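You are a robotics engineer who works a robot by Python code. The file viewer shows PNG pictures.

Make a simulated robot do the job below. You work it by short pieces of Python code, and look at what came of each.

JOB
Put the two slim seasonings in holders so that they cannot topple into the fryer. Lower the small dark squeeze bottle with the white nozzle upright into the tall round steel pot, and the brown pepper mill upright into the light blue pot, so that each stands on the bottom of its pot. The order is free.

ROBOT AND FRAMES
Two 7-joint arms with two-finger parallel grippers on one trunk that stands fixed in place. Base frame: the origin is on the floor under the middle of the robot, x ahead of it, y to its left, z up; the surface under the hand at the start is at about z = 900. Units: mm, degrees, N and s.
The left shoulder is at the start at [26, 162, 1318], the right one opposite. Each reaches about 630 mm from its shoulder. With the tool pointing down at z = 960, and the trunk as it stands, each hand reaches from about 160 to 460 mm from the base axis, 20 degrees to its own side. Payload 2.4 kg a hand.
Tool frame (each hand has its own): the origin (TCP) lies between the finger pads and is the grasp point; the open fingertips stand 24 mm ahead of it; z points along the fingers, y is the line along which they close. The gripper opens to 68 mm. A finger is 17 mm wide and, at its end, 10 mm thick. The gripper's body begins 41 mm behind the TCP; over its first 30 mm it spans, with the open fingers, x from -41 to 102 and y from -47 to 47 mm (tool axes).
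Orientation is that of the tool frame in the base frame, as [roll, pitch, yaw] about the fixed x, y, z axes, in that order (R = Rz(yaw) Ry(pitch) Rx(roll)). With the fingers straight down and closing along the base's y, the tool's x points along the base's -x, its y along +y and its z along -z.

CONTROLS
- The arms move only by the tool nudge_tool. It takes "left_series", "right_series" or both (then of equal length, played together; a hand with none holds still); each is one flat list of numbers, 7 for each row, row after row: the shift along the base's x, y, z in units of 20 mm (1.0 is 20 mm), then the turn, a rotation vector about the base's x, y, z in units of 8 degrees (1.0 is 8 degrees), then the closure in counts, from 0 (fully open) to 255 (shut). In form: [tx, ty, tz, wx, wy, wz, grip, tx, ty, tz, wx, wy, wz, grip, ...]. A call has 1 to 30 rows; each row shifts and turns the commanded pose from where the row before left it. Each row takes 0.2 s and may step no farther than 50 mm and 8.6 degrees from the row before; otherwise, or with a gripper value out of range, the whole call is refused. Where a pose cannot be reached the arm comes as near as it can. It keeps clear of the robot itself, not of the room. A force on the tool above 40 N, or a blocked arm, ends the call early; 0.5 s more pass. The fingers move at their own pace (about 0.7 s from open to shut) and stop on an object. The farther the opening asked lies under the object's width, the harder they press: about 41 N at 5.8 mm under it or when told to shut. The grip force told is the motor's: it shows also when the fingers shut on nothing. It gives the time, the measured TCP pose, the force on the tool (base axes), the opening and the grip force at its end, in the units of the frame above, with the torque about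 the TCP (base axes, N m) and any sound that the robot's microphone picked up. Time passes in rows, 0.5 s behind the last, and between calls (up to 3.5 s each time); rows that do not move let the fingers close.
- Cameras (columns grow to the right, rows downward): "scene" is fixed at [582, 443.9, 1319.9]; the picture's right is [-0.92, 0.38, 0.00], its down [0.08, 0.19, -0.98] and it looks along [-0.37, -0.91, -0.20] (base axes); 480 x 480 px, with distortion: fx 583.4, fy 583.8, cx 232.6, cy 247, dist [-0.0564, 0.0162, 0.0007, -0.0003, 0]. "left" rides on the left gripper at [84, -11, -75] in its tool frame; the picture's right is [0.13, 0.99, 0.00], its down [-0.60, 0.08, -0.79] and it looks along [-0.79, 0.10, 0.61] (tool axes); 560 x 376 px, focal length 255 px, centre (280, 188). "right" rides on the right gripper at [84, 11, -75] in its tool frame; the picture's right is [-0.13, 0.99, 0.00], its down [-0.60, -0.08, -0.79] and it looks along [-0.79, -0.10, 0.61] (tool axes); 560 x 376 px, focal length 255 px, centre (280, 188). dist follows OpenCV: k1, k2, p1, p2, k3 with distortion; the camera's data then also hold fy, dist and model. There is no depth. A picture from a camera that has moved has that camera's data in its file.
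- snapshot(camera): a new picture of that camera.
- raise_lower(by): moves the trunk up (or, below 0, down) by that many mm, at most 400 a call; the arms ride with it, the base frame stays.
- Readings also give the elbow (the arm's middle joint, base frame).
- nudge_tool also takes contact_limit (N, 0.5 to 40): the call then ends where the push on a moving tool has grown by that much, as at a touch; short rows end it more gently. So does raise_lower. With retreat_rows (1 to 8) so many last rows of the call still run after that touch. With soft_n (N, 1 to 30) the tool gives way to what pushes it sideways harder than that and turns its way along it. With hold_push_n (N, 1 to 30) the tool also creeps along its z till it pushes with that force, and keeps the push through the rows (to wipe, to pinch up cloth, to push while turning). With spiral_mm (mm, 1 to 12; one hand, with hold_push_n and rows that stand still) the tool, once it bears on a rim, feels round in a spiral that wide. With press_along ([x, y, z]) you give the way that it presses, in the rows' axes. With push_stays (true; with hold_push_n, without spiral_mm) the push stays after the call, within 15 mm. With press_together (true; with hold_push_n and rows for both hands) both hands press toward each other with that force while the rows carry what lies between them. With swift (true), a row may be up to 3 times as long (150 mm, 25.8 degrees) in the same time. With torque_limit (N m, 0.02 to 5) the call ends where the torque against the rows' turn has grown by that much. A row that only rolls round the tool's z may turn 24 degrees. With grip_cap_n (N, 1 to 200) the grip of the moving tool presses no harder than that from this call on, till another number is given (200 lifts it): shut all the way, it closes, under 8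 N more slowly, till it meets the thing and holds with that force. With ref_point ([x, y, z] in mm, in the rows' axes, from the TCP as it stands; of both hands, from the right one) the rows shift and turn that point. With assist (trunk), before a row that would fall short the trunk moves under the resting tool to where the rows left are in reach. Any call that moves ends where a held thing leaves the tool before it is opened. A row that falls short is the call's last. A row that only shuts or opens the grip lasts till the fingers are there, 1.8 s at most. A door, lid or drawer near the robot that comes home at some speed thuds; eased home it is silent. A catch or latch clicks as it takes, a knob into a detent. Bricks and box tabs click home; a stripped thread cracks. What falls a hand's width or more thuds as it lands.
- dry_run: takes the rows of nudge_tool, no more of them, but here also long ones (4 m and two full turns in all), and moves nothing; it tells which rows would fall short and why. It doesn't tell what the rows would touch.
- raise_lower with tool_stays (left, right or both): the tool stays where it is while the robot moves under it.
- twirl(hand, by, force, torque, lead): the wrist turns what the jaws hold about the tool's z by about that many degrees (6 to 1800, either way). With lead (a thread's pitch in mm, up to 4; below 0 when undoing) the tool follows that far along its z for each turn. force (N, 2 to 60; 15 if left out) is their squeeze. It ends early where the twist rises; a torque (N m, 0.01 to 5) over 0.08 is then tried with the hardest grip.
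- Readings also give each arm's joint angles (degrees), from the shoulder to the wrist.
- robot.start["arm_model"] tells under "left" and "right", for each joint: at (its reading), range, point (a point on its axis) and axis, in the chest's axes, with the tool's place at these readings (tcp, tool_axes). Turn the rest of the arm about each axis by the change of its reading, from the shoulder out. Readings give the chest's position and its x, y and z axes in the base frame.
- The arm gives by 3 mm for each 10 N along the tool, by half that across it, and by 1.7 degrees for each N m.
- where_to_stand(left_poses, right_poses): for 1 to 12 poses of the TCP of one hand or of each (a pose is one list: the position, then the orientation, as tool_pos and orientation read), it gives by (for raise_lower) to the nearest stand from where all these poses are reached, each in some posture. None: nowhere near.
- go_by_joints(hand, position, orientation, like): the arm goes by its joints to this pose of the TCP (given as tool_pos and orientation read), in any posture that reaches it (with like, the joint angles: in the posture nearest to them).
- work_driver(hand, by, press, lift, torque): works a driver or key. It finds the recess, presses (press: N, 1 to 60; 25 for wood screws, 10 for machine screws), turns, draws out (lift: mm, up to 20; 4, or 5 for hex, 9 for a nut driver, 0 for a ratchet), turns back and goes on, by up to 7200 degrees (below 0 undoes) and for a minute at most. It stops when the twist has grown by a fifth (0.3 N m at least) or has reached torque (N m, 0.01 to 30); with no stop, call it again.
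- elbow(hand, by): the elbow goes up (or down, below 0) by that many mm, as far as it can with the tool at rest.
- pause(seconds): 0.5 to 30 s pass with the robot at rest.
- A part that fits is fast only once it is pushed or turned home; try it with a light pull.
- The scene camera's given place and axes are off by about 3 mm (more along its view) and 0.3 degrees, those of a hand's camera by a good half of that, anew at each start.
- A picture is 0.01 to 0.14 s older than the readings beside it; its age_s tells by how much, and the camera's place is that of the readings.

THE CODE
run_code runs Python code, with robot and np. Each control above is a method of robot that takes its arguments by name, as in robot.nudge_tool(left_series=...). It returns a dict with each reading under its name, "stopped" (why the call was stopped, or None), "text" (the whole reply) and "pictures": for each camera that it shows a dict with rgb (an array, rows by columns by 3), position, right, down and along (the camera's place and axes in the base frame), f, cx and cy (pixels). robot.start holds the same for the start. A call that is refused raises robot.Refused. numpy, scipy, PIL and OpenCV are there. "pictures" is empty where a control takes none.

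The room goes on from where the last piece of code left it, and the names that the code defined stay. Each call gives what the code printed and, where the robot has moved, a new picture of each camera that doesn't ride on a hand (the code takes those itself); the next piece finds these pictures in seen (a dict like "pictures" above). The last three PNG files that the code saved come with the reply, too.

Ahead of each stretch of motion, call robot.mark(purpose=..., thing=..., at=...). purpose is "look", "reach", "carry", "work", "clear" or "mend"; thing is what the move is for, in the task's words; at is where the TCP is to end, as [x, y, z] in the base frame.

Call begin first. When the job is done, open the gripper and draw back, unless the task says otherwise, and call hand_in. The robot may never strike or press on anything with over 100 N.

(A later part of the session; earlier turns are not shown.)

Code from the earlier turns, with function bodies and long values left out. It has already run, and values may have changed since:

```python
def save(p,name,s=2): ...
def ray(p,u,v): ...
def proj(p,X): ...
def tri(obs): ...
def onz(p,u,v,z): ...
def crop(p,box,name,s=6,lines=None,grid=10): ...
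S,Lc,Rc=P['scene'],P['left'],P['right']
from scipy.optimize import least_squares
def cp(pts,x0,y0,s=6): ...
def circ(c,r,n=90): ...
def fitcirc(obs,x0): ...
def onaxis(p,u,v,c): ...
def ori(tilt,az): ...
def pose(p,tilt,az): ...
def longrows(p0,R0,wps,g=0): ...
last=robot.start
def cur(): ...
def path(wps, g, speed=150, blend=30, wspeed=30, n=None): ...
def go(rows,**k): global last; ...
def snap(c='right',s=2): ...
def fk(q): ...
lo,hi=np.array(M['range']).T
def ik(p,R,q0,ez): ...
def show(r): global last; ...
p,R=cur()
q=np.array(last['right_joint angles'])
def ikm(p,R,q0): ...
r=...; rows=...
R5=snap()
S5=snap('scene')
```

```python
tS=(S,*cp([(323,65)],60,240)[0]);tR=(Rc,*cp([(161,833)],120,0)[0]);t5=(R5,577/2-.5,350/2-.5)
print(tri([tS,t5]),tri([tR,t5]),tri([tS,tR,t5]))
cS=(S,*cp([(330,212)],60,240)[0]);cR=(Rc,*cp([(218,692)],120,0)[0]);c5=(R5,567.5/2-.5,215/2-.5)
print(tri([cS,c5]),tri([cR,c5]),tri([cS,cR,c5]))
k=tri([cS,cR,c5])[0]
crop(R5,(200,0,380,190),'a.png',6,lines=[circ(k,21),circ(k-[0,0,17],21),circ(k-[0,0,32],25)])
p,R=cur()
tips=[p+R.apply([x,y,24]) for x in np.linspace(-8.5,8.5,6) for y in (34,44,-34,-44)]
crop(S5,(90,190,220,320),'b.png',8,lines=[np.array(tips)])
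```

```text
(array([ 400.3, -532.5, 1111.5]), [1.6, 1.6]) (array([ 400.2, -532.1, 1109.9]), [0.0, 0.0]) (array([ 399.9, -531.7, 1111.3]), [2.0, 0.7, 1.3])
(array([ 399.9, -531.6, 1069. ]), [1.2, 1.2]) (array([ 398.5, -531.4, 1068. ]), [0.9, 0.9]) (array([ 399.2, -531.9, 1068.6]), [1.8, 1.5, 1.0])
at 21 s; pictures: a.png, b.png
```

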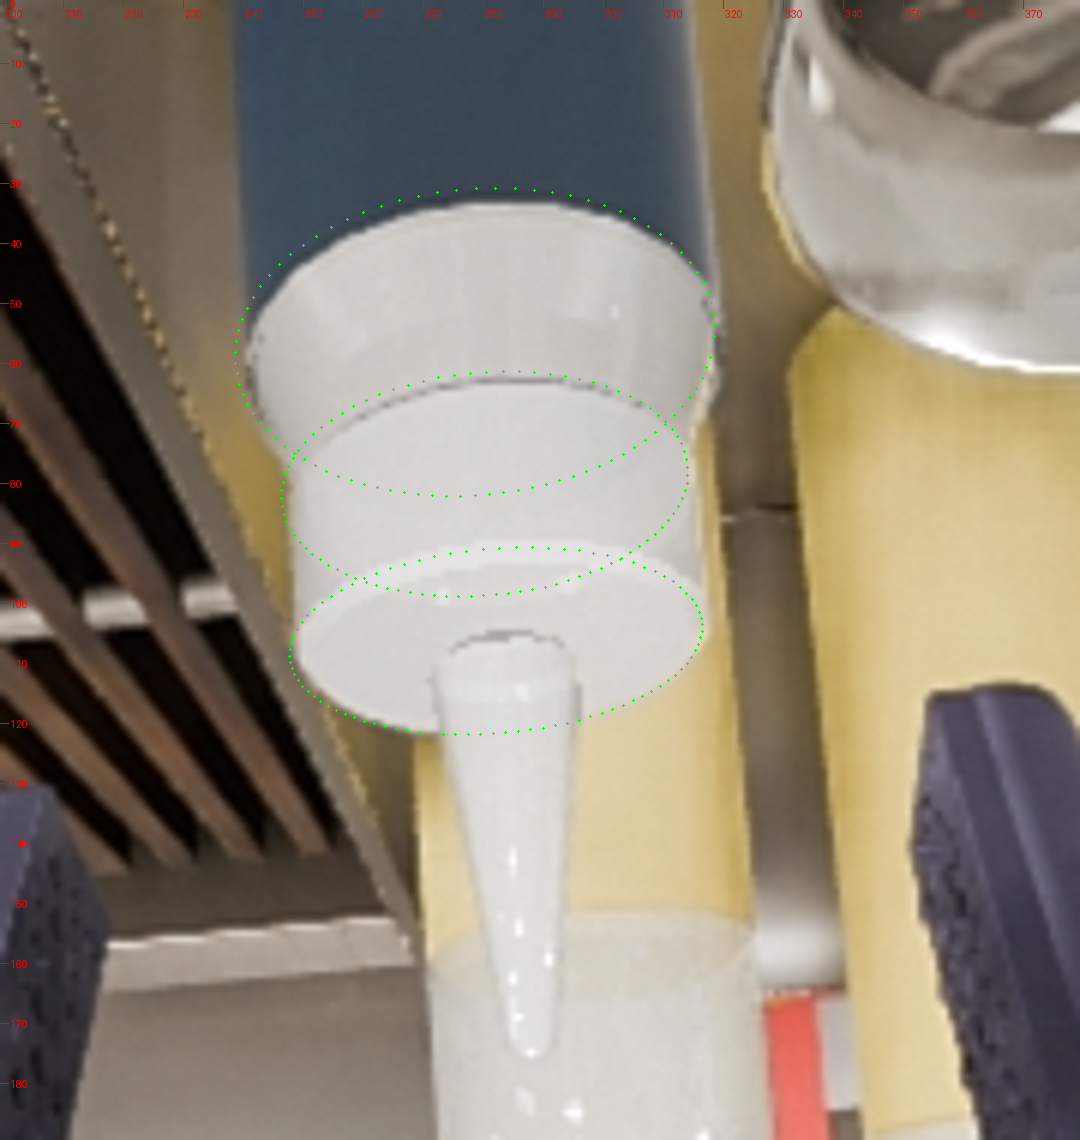

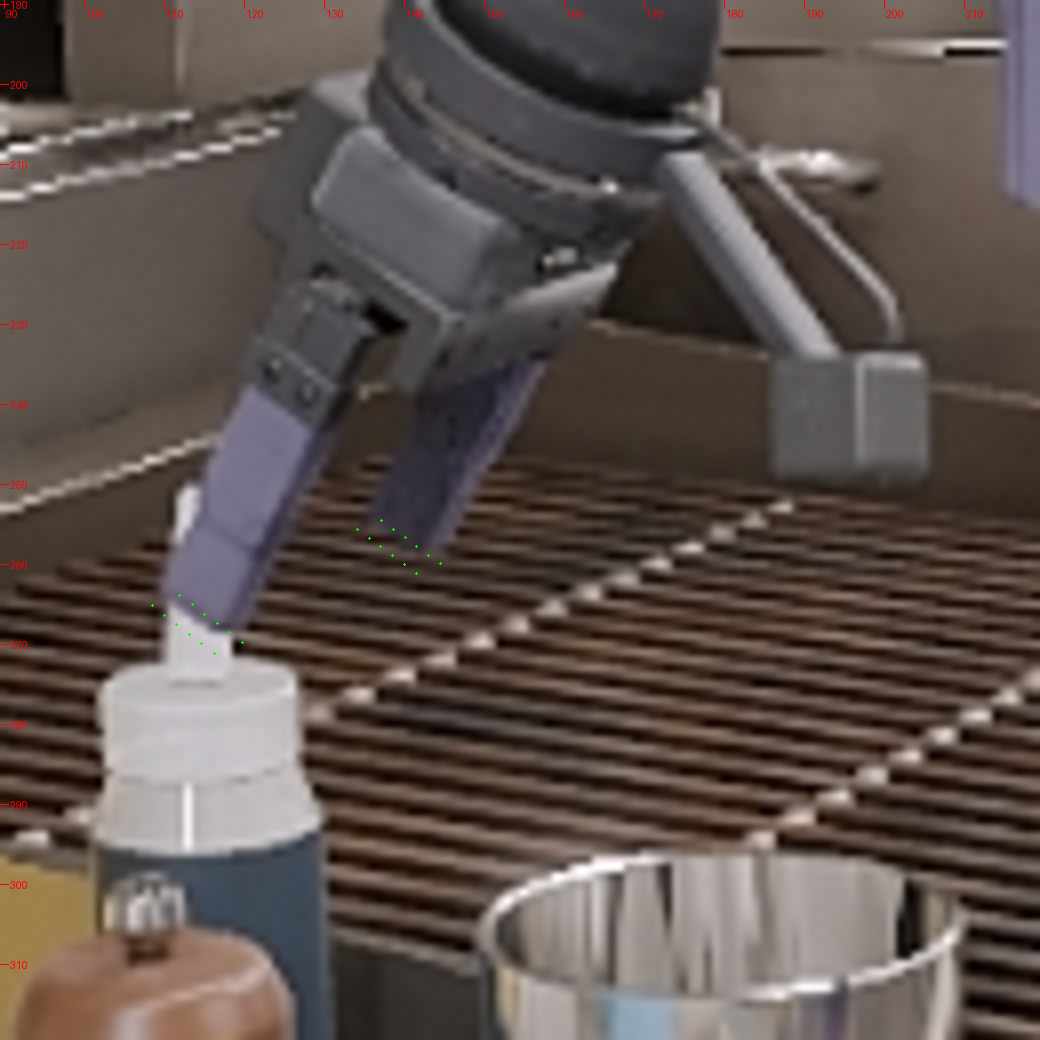

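```python
tgt=np.array([396,-528,1069.])
robot.mark(purpose='reach',thing='small dark squeeze bottle',at=list(map(float,tgt)))
rows=path([(tgt,ori(30,-45))],0,speed=80)
d=robot.dry_run(right_series=rows)['text'];print(d)
if 'every row' in d:
    r=go(rows)
    if not r['stopped'] and np.linalg.norm(cur()[0]-tgt)<3.5 and np.linalg.norm(r['right_wrist_force'])<3:
        r=go([0,0,0,0,0,0,255],grip_cap_n=30)
R6=snap();S6=snap('scene');crop(S6,(70,200,230,360),'b.png',6)
```

```text
every row is in reach
time_s: 23.1
right_tool_pos: [394.5, -527.9, 1068.0]
right_orientation: [180.0, 30.0, 134.9]
right_wrist_force: [1.0, -0.3, -0.8]
right_wrist_torque: [-0.02, 0.01, 0.05]
right_finger_gap: 68.1
right_grasp_force: 0.0
right_joint angles: [-57.8, 116.4, 24.9, 57.5, 104.7, -40.8, 36.0]
right_elbow: [144.1, -371.1, 1287.7]
right joints allow a turn about the tool's z of: [160.0, -210.0]
trunk travel left (down, up): [-463.0, 386.0]
chest position: [16.0, -3.7, 1251.4]
chest axes: [[0.999, 0.0002, -0.045], [0.0, 1.0, 0.003], [0.045, -0.003, 0.999]]
stopped None
time_s: 24.6
right_tool_pos: [394.5, -528.2, 1069.5]
right_orientation: [-179.5, 30.2, 135.1]
right_wrist_force: [0.0, -1.3, 1.4]
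right_mean force: [-0.2, -0.24, 0.86]
right_wrist_torque: [-0.09, 0.14, 0.03]
right_finger_gap: 49.4
right_grasp_force: 24.6
right_joint angles: [-57.2, 116.3, 24.4, 58.2, 103.9, -40.8, 36.7]
right_elbow: [142.5, -373.5, 1288.7]
right joints allow a turn about the tool's z of: [160.0, -210.0]
trunk travel left (down, up): [-463.0, 386.0]
chest position: [15.6, -3.7, 1251.4]
chest axes: [[0.999, 0.0, -0.0447], [0.0001, 1.0, 0.0029], [0.0447, -0.0029, 0.999]]
stopped None
at 25 s; pictures: scene, right.png, scene.png, b.png
```

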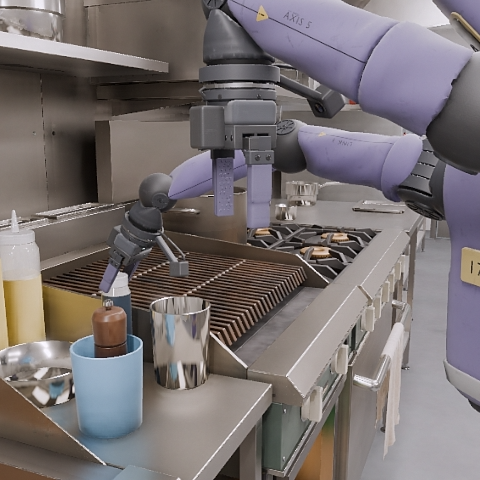

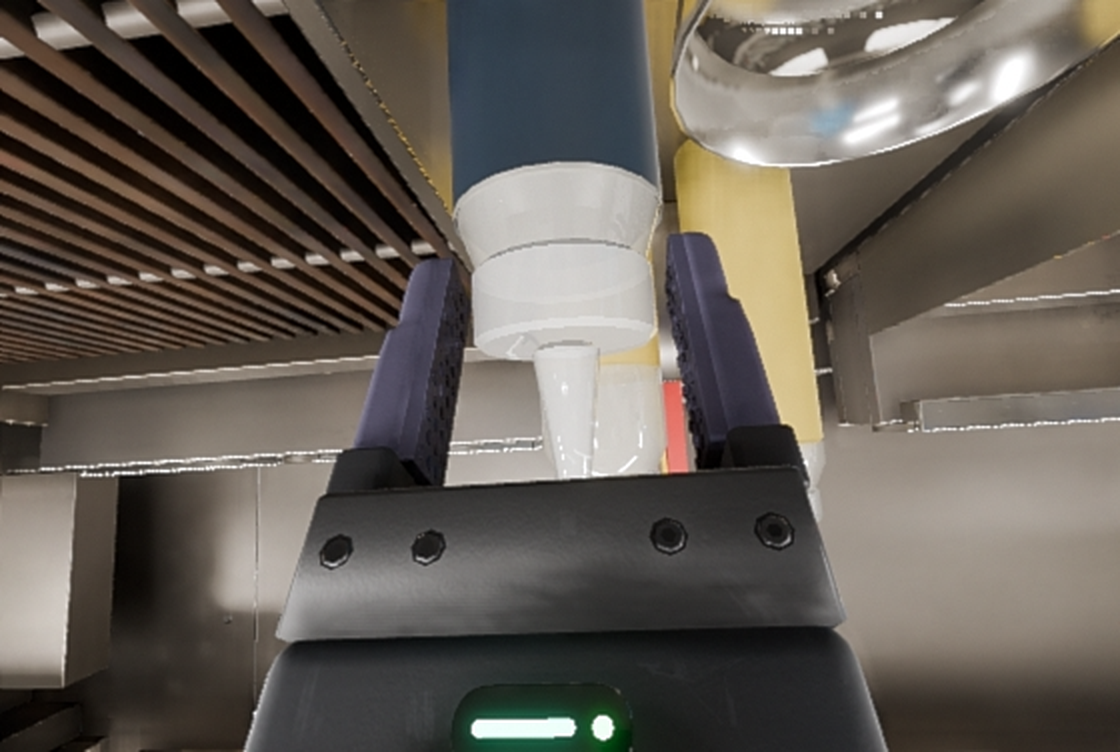

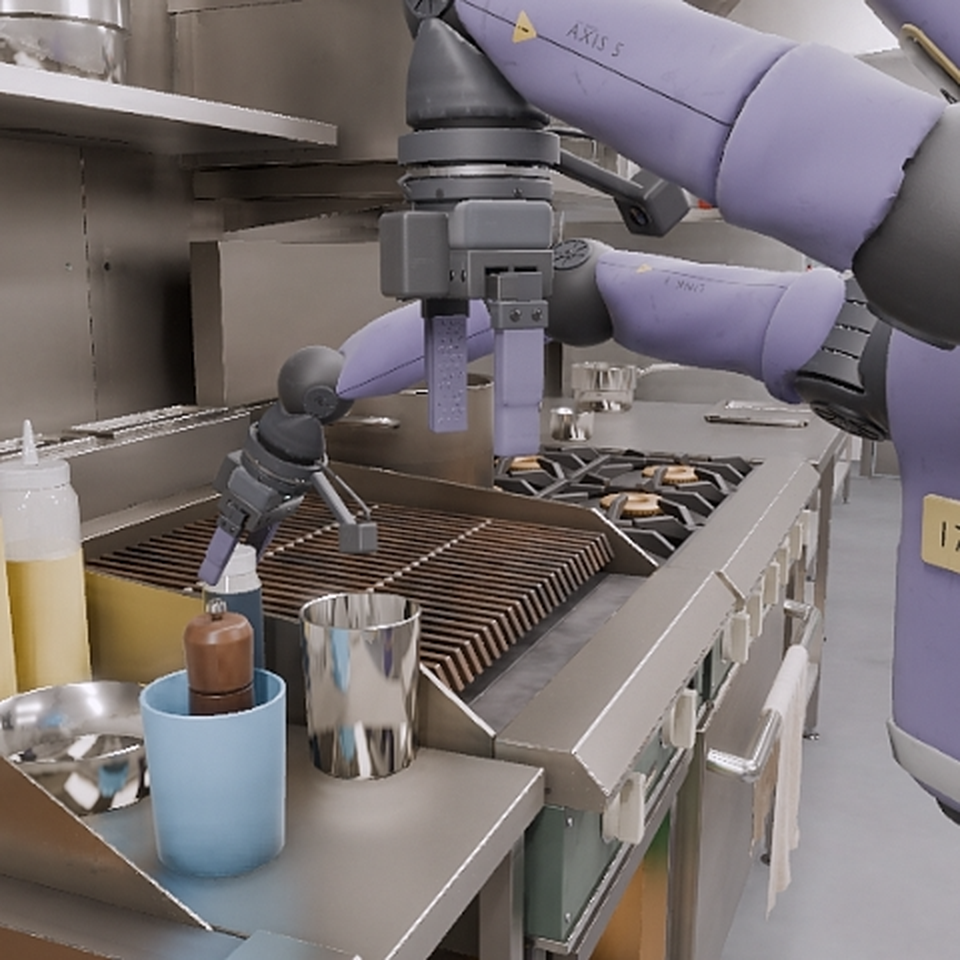

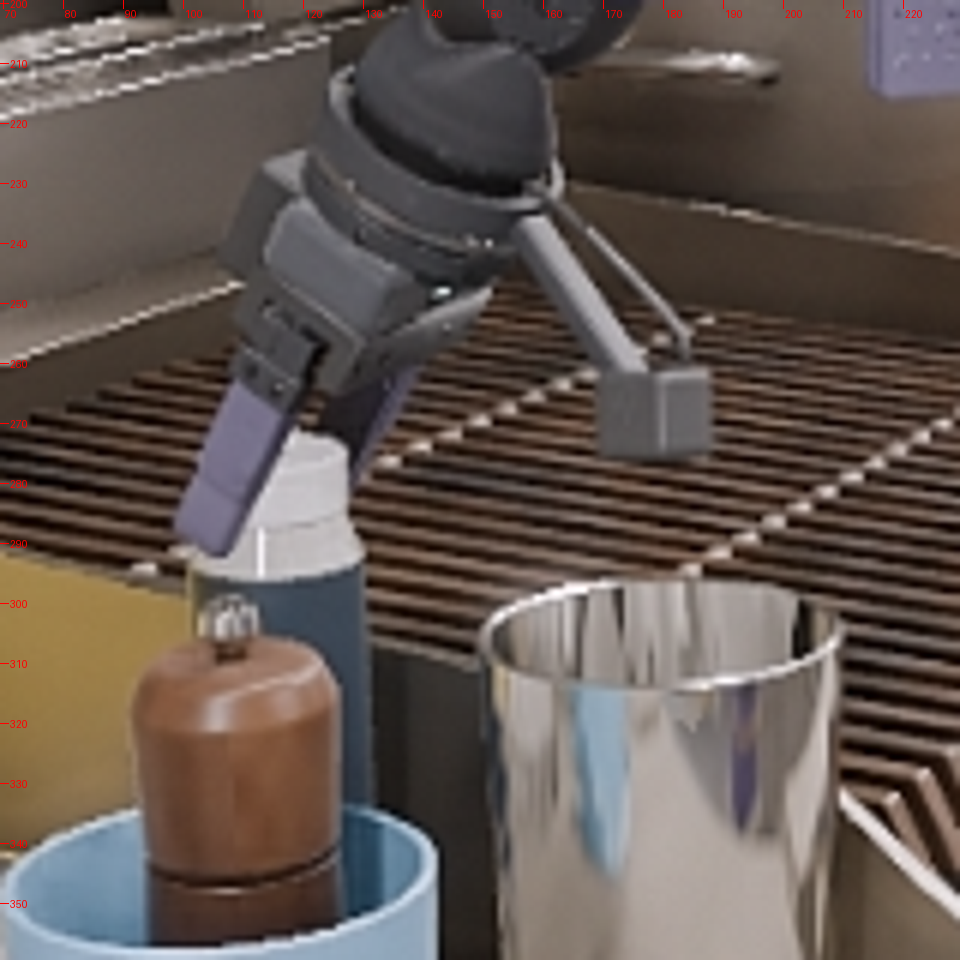

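```python
tgt=np.array([393.6,-526.8,1060.])
robot.mark(purpose='mend',thing='small dark squeeze bottle',at=list(map(float,tgt)))
rows=[0,0,0,0,0,0,30]+path([(tgt,ori(30,-45))],30,n=3)
d=robot.dry_run(right_series=rows)['text'];print(d)
if 'every row' in d:
    r=go(rows,contact_limit=4)
    if not r['stopped'] and np.linalg.norm(cur()[0]-tgt)<3.5 and np.linalg.norm(r['right_wrist_force'])<3:
        r=go([0,0,0,0,0,0,255],grip_cap_n=30)
R7=snap();S7=snap('scene');crop(S7,(70,200,230,360),'b.png',6)
```

```text
every row is in reach
time_s: 26.1
right_tool_pos: [393.4, -525.6, 1059.4]
right_orientation: [179.6, 29.8, 134.8]
right_wrist_force: [-0.6, 0.8, 0.7]
right_wrist_torque: [-0.02, -0.02, -0.01]
right_finger_gap: 60.4
right_grasp_force: 0.1
right_joint angles: [-59.1, 116.2, 24.9, 58.1, 104.7, -39.4, 36.7]
right_elbow: [143.3, -372.1, 1285.9]
right joints allow a turn about the tool's z of: [160.0, -210.0]
trunk travel left (down, up): [-463.0, 386.0]
chest position: [15.9, -3.7, 1251.4]
chest axes: [[0.999, 0.0001, -0.0449], [0.0, 1.0, 0.003], [0.0449, -0.003, 0.999]]
stopped None
time_s: 27.0
right_tool_pos: [393.7, -525.9, 1059.5]
right_orientation: [179.8, 30.0, 134.9]
right_wrist_force: [-0.6, -0.4, 2.2]
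right_mean force: [0.0, -0.55, 0.87]
right_wrist_torque: [-0.13, -0.01, 0.02]
right_finger_gap: 49.2
right_grasp_force: 27.6
right_joint angles: [-59.2, 116.2, 24.9, 58.0, 104.6, -39.2, 36.7]
right_elbow: [143.3, -372.1, 1285.9]
right joints allow a turn about the tool's z of: [160.0, -210.0]
trunk travel left (down, up): [-463.0, 386.0]
chest position: [15.9, -3.6, 1251.4]
chest axes: [[0.999, 0.0001, -0.0449], [0.0, 1.0, 0.0029], [0.0449, -0.0029, 0.999]]
stopped None
at 27 s; pictures: scene, right.png, scene.png, b.png
```

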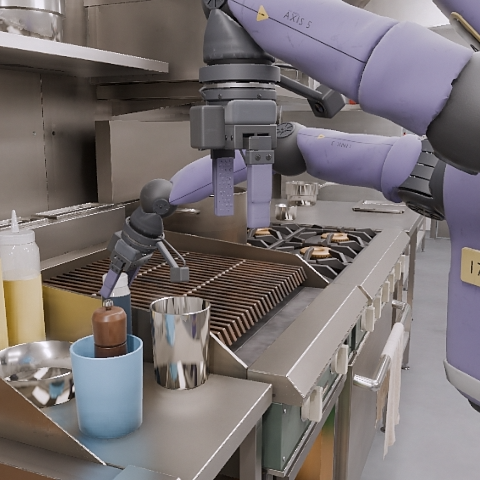

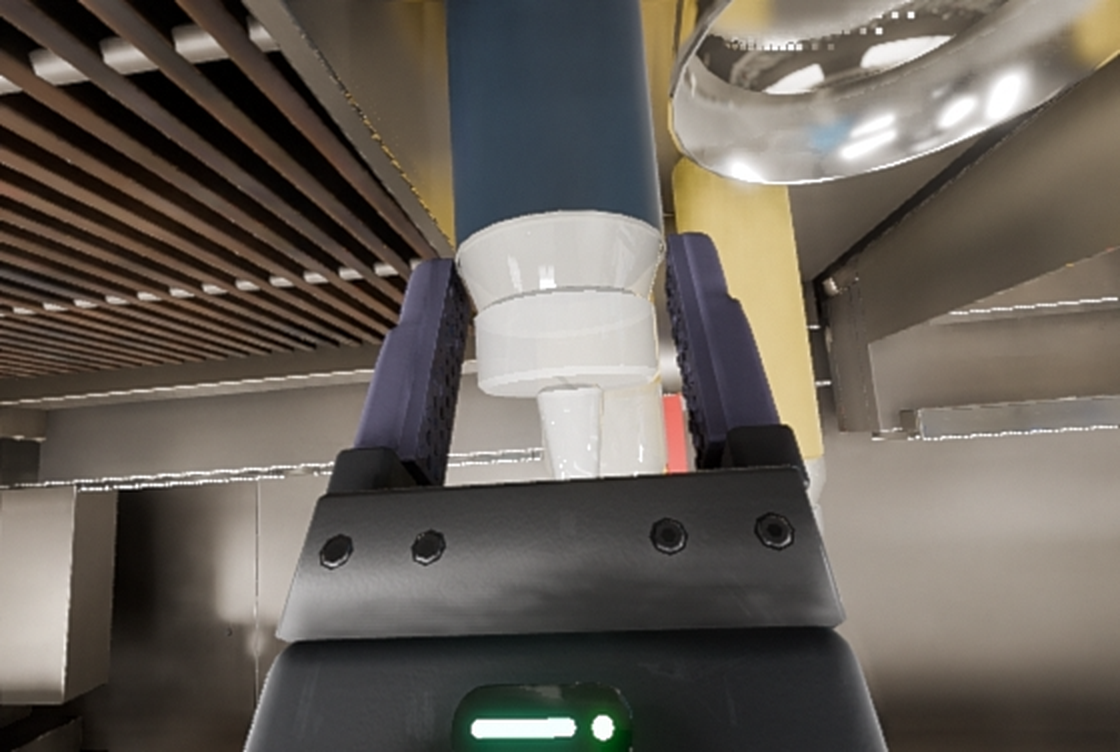

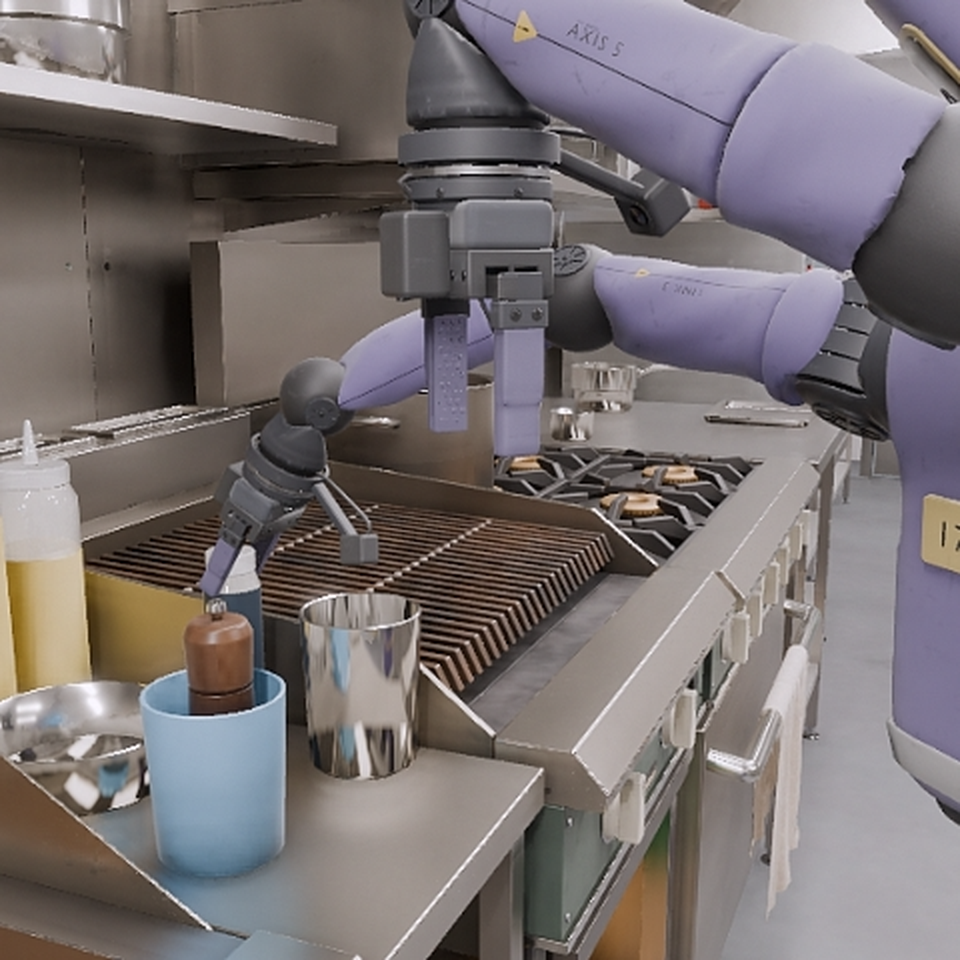

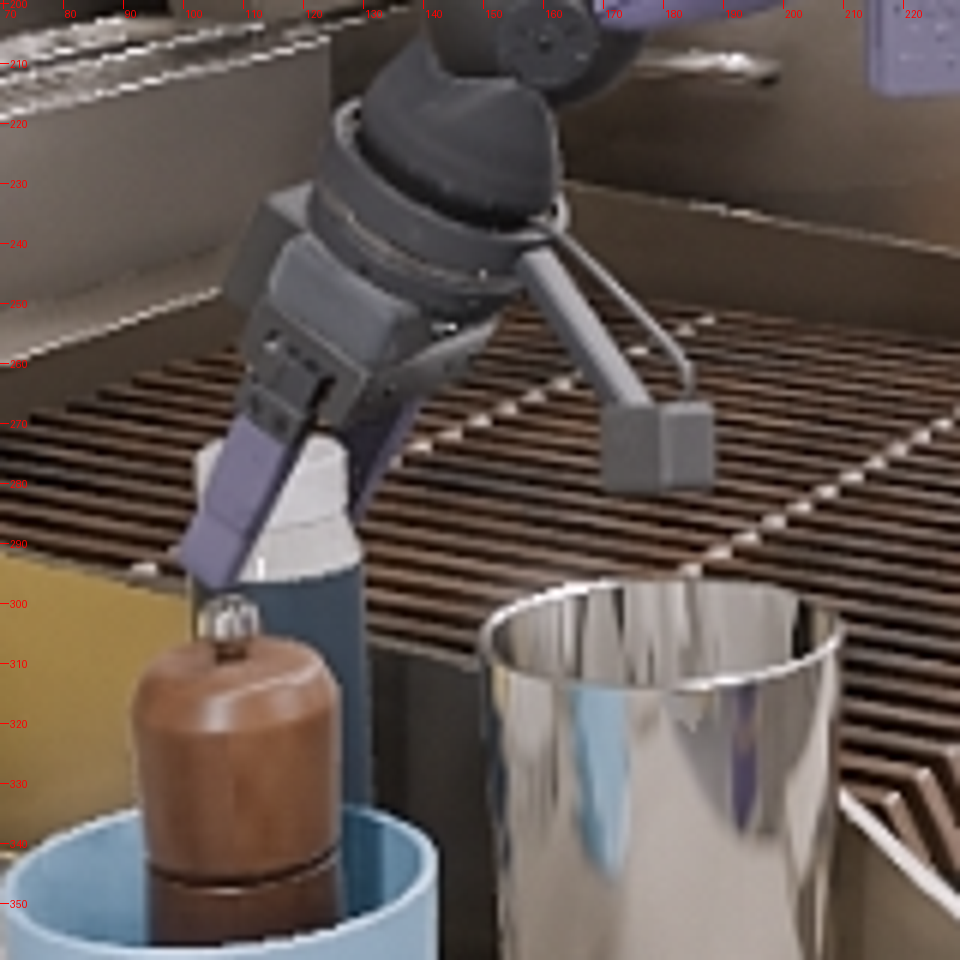

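```python
robot.mark(purpose='carry',thing='small dark squeeze bottle',at=[305.5,-434.5,1063])
rows=path([((388,-520,1222),ori(30,-45)),((325,-455,1222),None),((305.5,-434.5,1210),None)],255,speed=110,blend=30)
desc=[0,0,-19/20,0,0,0,255]*8
d=robot.dry_run(right_series=rows+desc)['text'];print(len(rows)//7,d)
if 'every row' in d:
    r=go(rows)
R8=snap();S8=snap('scene');p,R=cur()
crop(S8,(120,130,280,400),'b.png',5,lines=[circ((311.8,-440.5,p[2]-159.5+3),25),circ((311.8,-440.5,1032.5),48.4)])
```

```text
15 every row is in reach
time_s: 30.5
right_tool_pos: [304.4, -434.3, 1212.1]
right_orientation: [179.6, 30.0, 134.7]
right_wrist_force: [0.2, 1.0, -2.8]
right_wrist_torque: [0.04, 0.02, -0.01]
right_finger_gap: 49.2
right_grasp_force: 28.0
right_joint angles: [36.6, 101.4, -16.8, 106.9, 79.5, -87.4, 56.3]
right_elbow: [28.9, -394.0, 1294.8]
right joints allow a turn about the tool's z of: [110.0, -230.0]
trunk travel left (down, up): [-463.0, 386.0]
chest position: [15.3, -4.0, 1250.0]
chest axes: [[0.999, 0.0002, -0.0442], [0.0, 1.0, 0.003], [0.0442, -0.003, 0.999]]
stopped None
at 31 s; pictures: scene, right.png, scene.png, b.png
```

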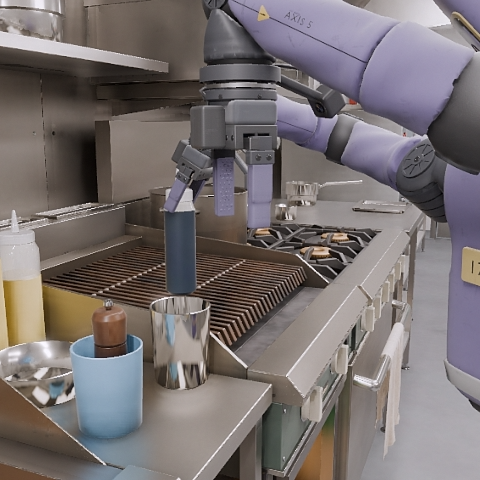

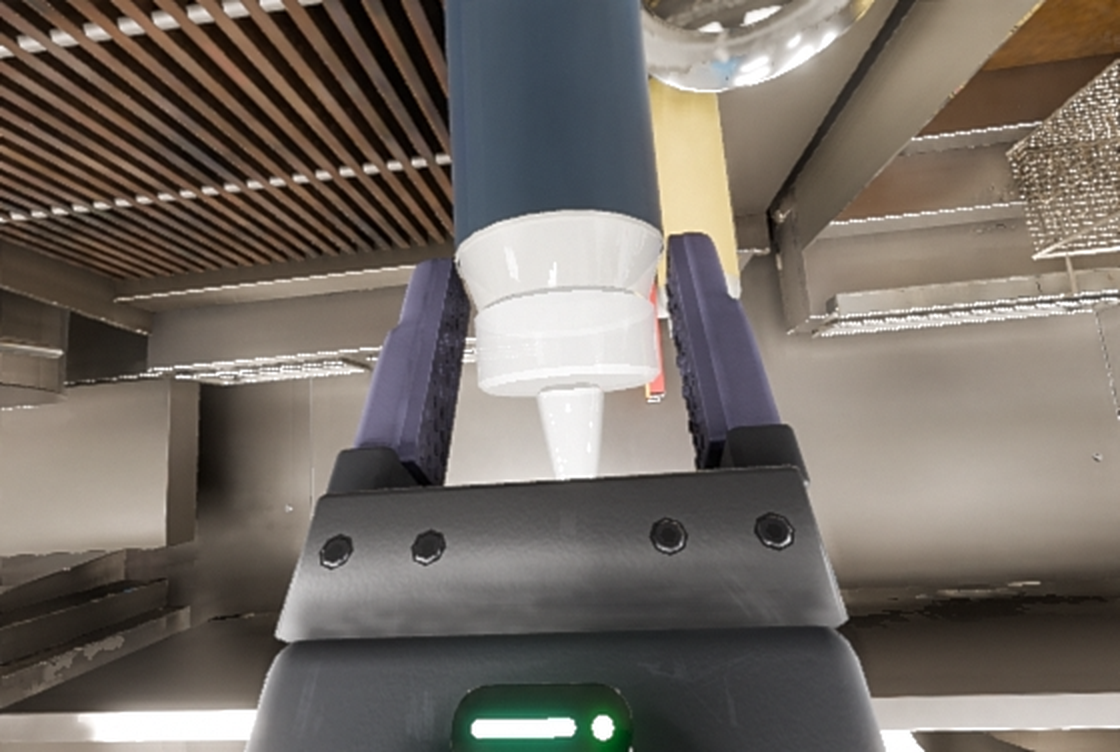

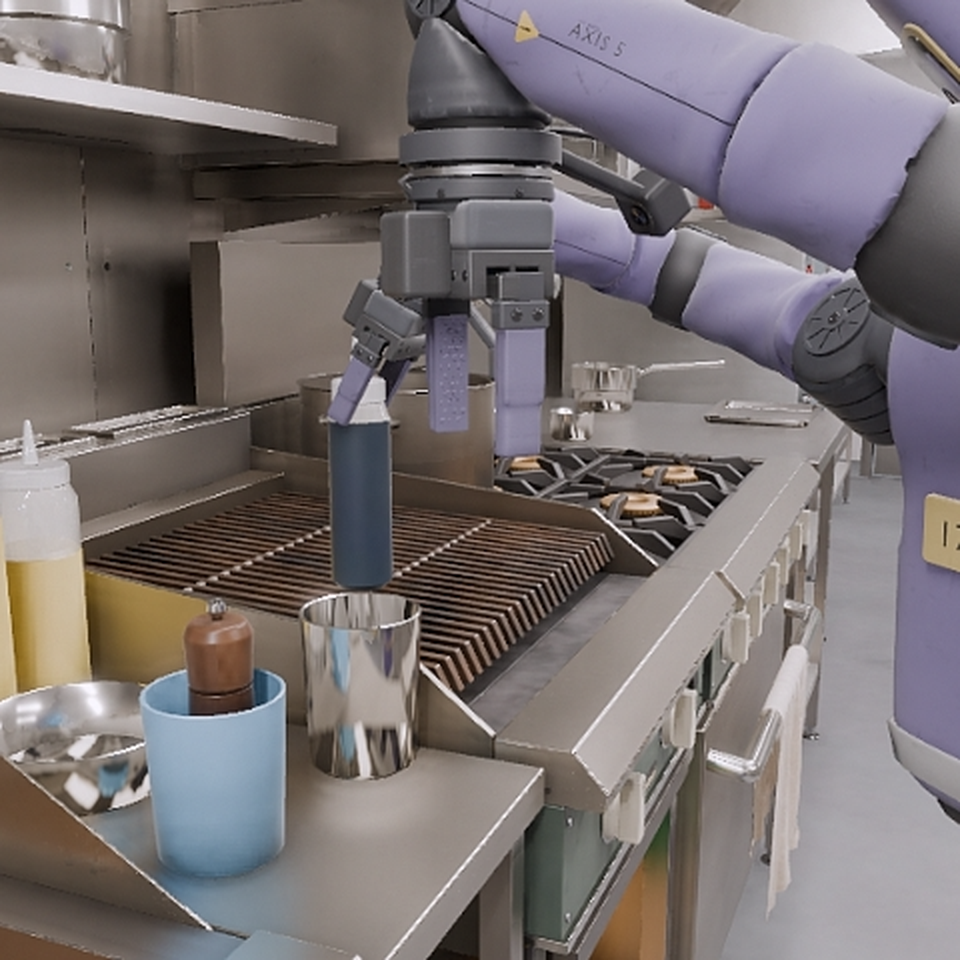

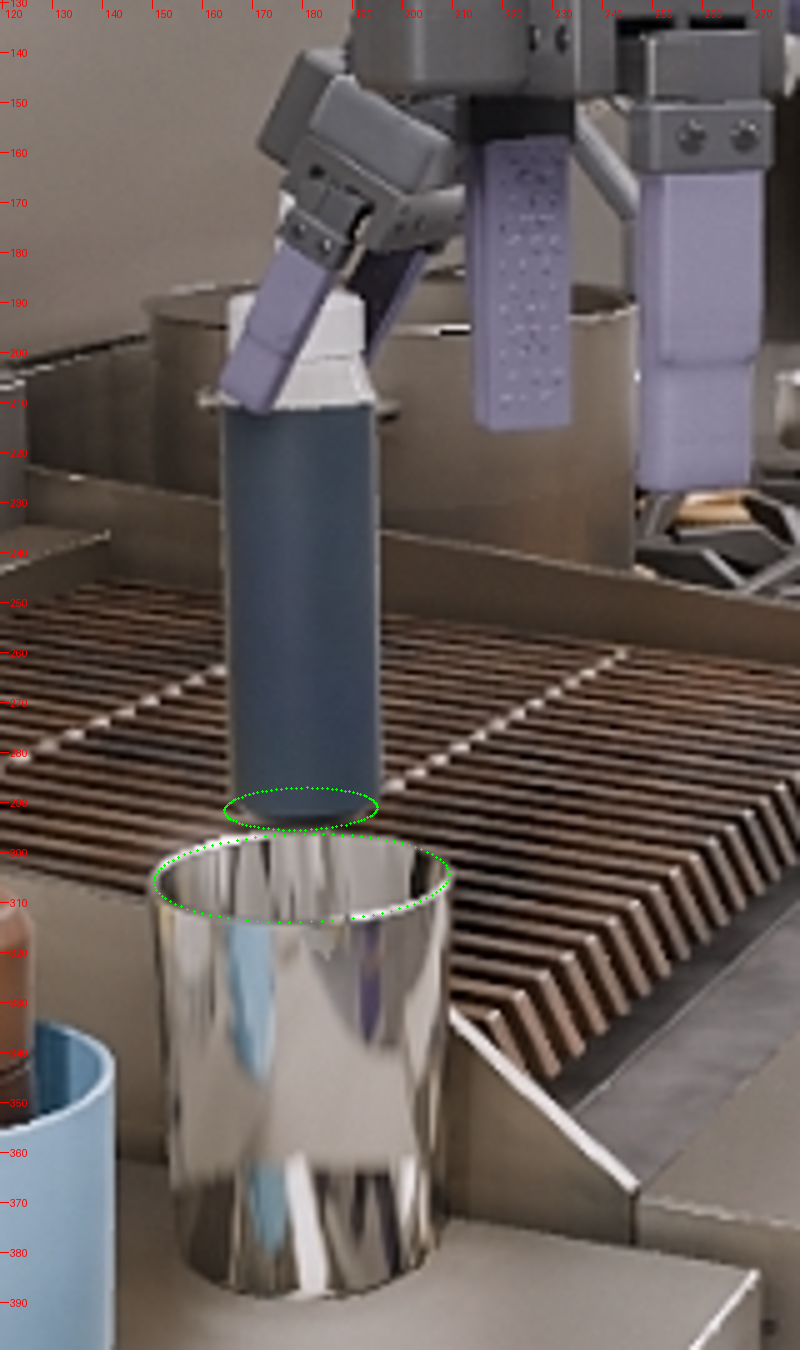

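```python
rows=path([((305.5,-434.5,1076),ori(30,-45))],255,speed=100)
touch=[0,0,-0.15,0,0,0,255]*7
d=robot.dry_run(right_series=rows+touch)['text'];print(d)
if 'every row' in d:
    r=go(rows)
    if not r['stopped'] and abs(r['right_wrist_force'][2]+2.7)<2:
        r=go(touch,contact_limit=3.5)
R9=snap();S9=snap('scene')
```

```text
every row is in reach
time_s: 33.4
right_tool_pos: [307.5, -435.0, 1073.1]
right_orientation: [-179.8, 29.9, 135.4]
right_wrist_force: [0.3, -0.5, -2.3]
right_wrist_torque: [0.04, 0.0, -0.02]
right_finger_gap: 49.2
right_grasp_force: 28.4
right_joint angles: [31.9, 101.1, -44.8, 111.8, 63.8, -59.9, 71.4]
right_elbow: [33.6, -402.1, 1282.9]
right joints allow a turn about the tool's z of: [100.0, -290.0]
trunk travel left (down, up): [-463.0, 386.0]
chest position: [15.5, -4.2, 1249.9]
chest axes: [[0.999, 0.0001, -0.0444], [0.0, 1.0, 0.0031], [0.0444, -0.0031, 0.999]]
stopped None
time_s: 34.9
right_tool_pos: [308.4, -435.2, 1064.7]
right_orientation: [-179.9, 30.0, 135.4]
right_wrist_force: [-0.4, 0.0, -1.6]
right_wrist_torque: [0.04, -0.06, 0.0]
right_finger_gap: 49.2
right_grasp_force: 27.4
right_joint angles: [31.1, 100.4, -45.9, 111.5, 62.1, -58.6, 72.6]
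right_elbow: [34.1, -402.9, 1281.4]
right joints allow a turn about the tool's z of: [100.0, -310.0]
trunk travel left (down, up): [-464.0, 386.0]
chest position: [15.2, -3.8, 1249.9]
chest axes: [[0.999, 0.0001, -0.0442], [0.0, 1.0, 0.0028], [0.0442, -0.0028, 0.999]]
stopped in row 5 (right hand): the force on the tool changed by as much as was asked; the commanded pose now lies on the row's line, as far along as the tool got
stopped stopped in row 5 (right hand): the force on the tool changed by as much as was asked; the commanded pose now lies on the row's line, as far along as the tool got
at 35 s; pictures: scene, right.png, scene.png
```

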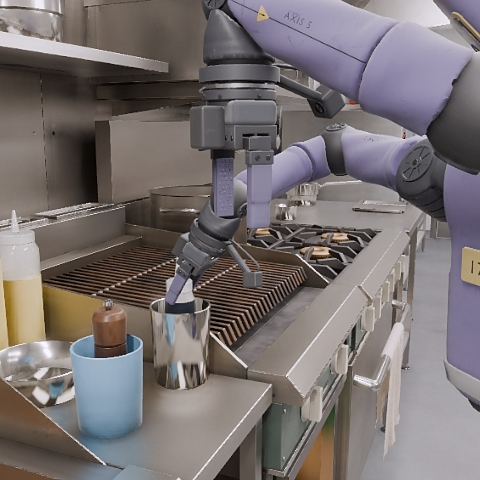

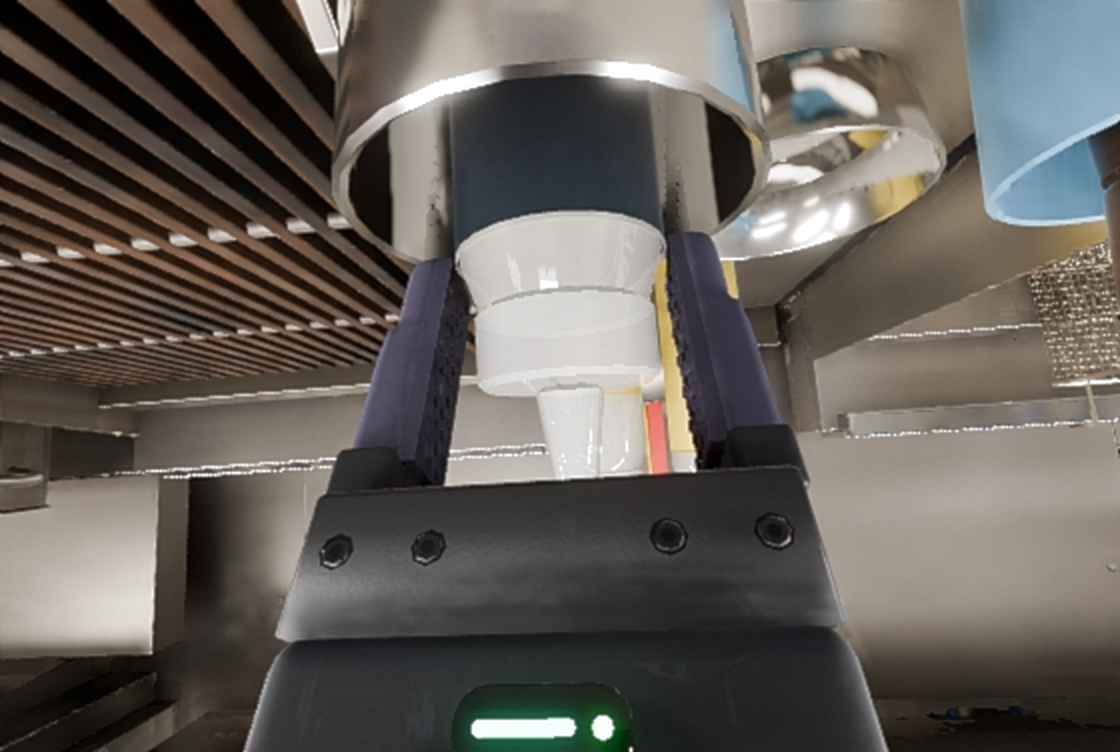

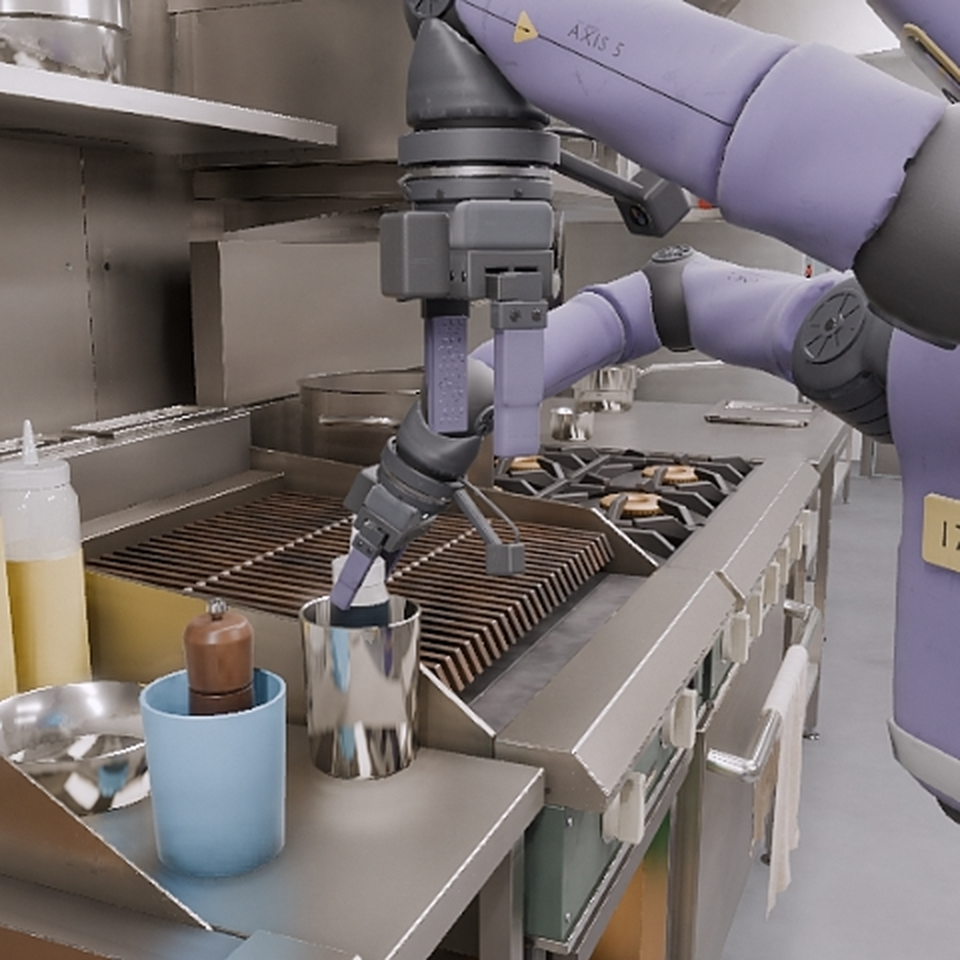

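```python
robot.mark(purpose='clear',thing='small dark squeeze bottle',at=[265,-392,1190])
rows=[0,0,-0.02,0,0,0,0]+[0,0,0,0,0,0,0]*2+path([((265,-392,1190),ori(25,-45))],0,speed=130)
d=robot.dry_run(right_series=rows)['text'];print(d)
if 'every row' in d: r=go(rows)
R10=snap();S10=snap('scene')
crop(S10,(50,220,290,450),'b.png',5,lines=[circ((452.5,-333.5,1022),48.4),circ((311.8,-440.5,1032.5),48.4),np.array([[314.5,-441,z] for z in range(1040,1120,4)]),np.array([[450,-334,z] for z in range(1028,1090,4)])])
```

```text
every row is in reach
time_s: 38.0
right_tool_pos: [263.9, -390.8, 1189.3]
right_orientation: [-179.6, 24.9, 135.2]
right_wrist_force: [0.3, -0.5, 0.0]
right_wrist_torque: [0.0, 0.02, 0.0]
right_finger_gap: 68.0
right_grasp_force: 0.1
right_joint angles: [40.6, 114.4, -28.6, 122.2, 89.6, -79.3, 65.7]
right_elbow: [-4.0, -384.4, 1330.4]
right joints allow a turn about the tool's z of: [100.0, -230.0]
trunk travel left (down, up): [-464.0, 386.0]
chest position: [15.1, -2.5, 1250.5]
chest axes: [[0.999, 0.0001, -0.0438], [0.0, 1.0, 0.0025], [0.0438, -0.0025, 0.999]]
stopped None
at 38 s; pictures: scene, right.png, scene.png, b.png
```

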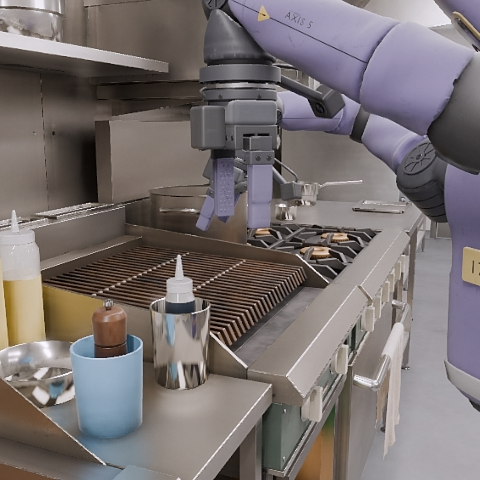

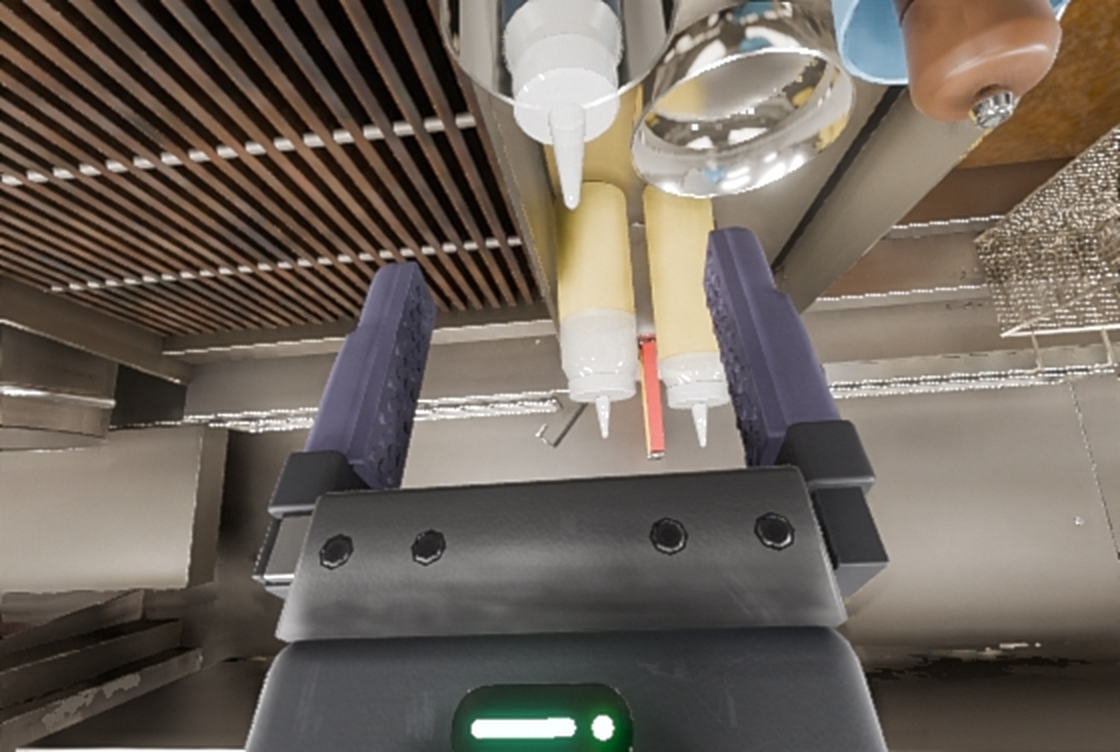

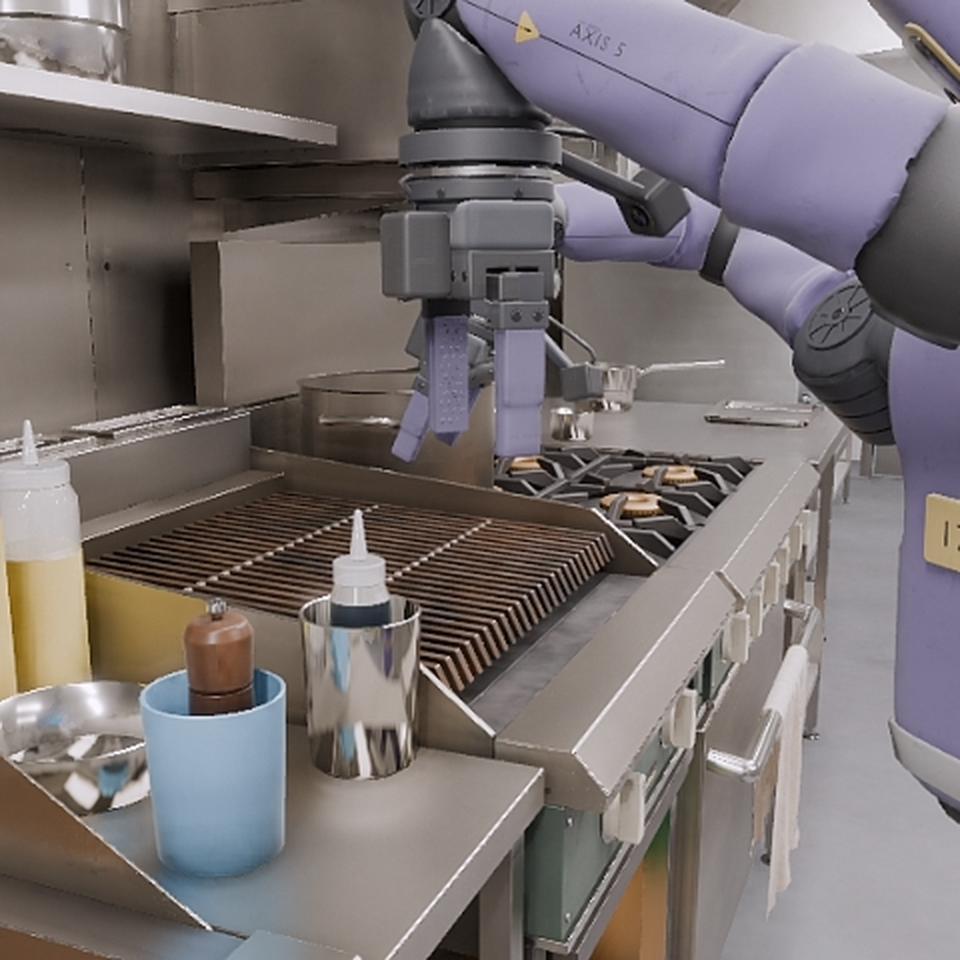

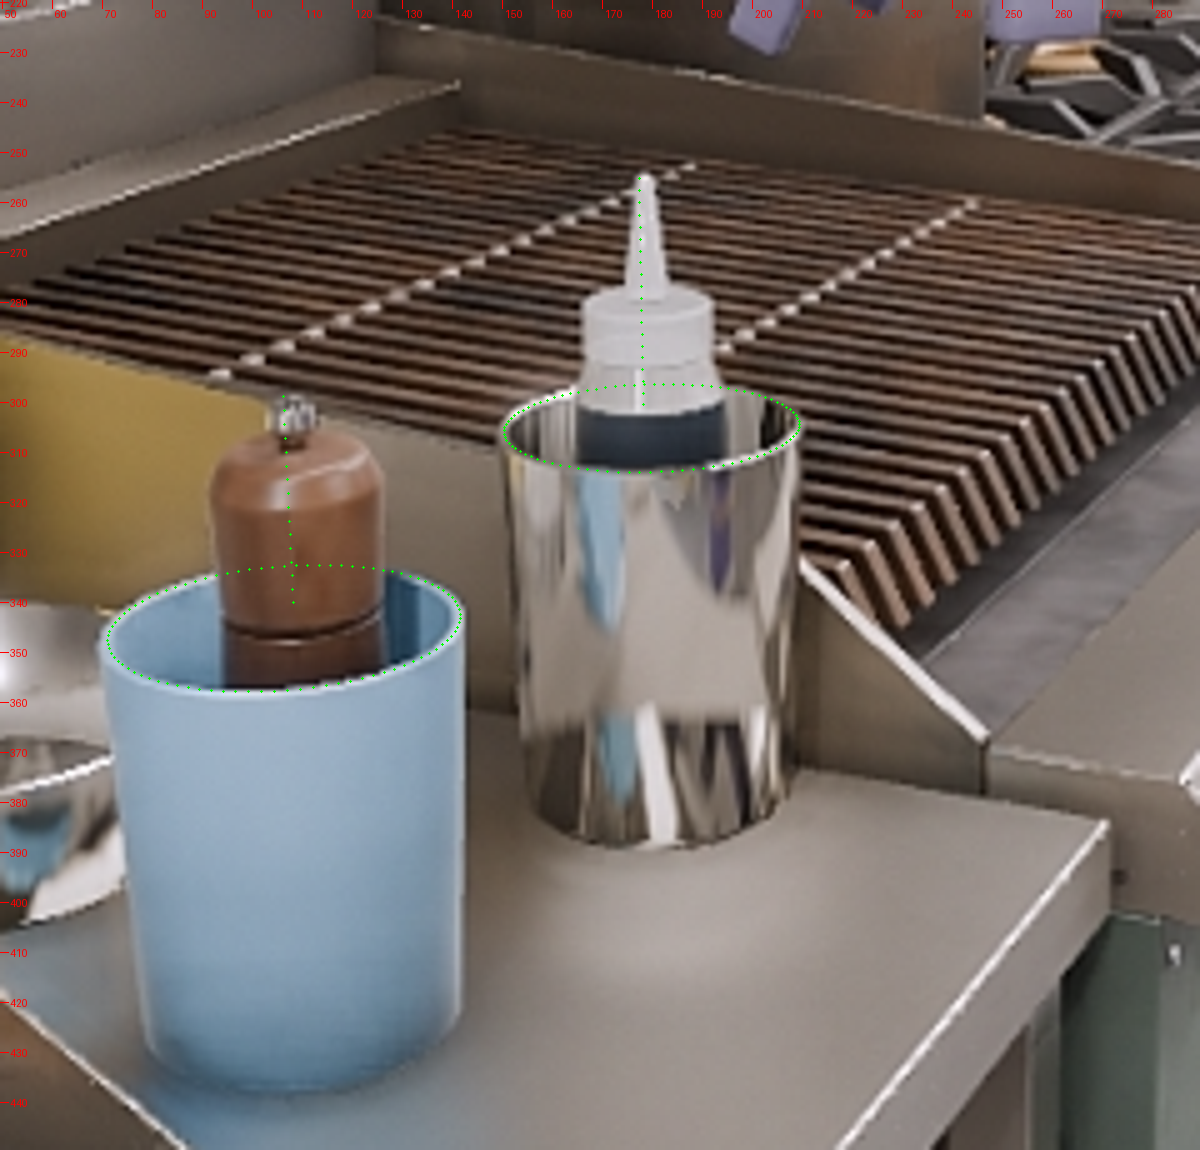

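Request:
hand_in()

```text
Handed in.
```

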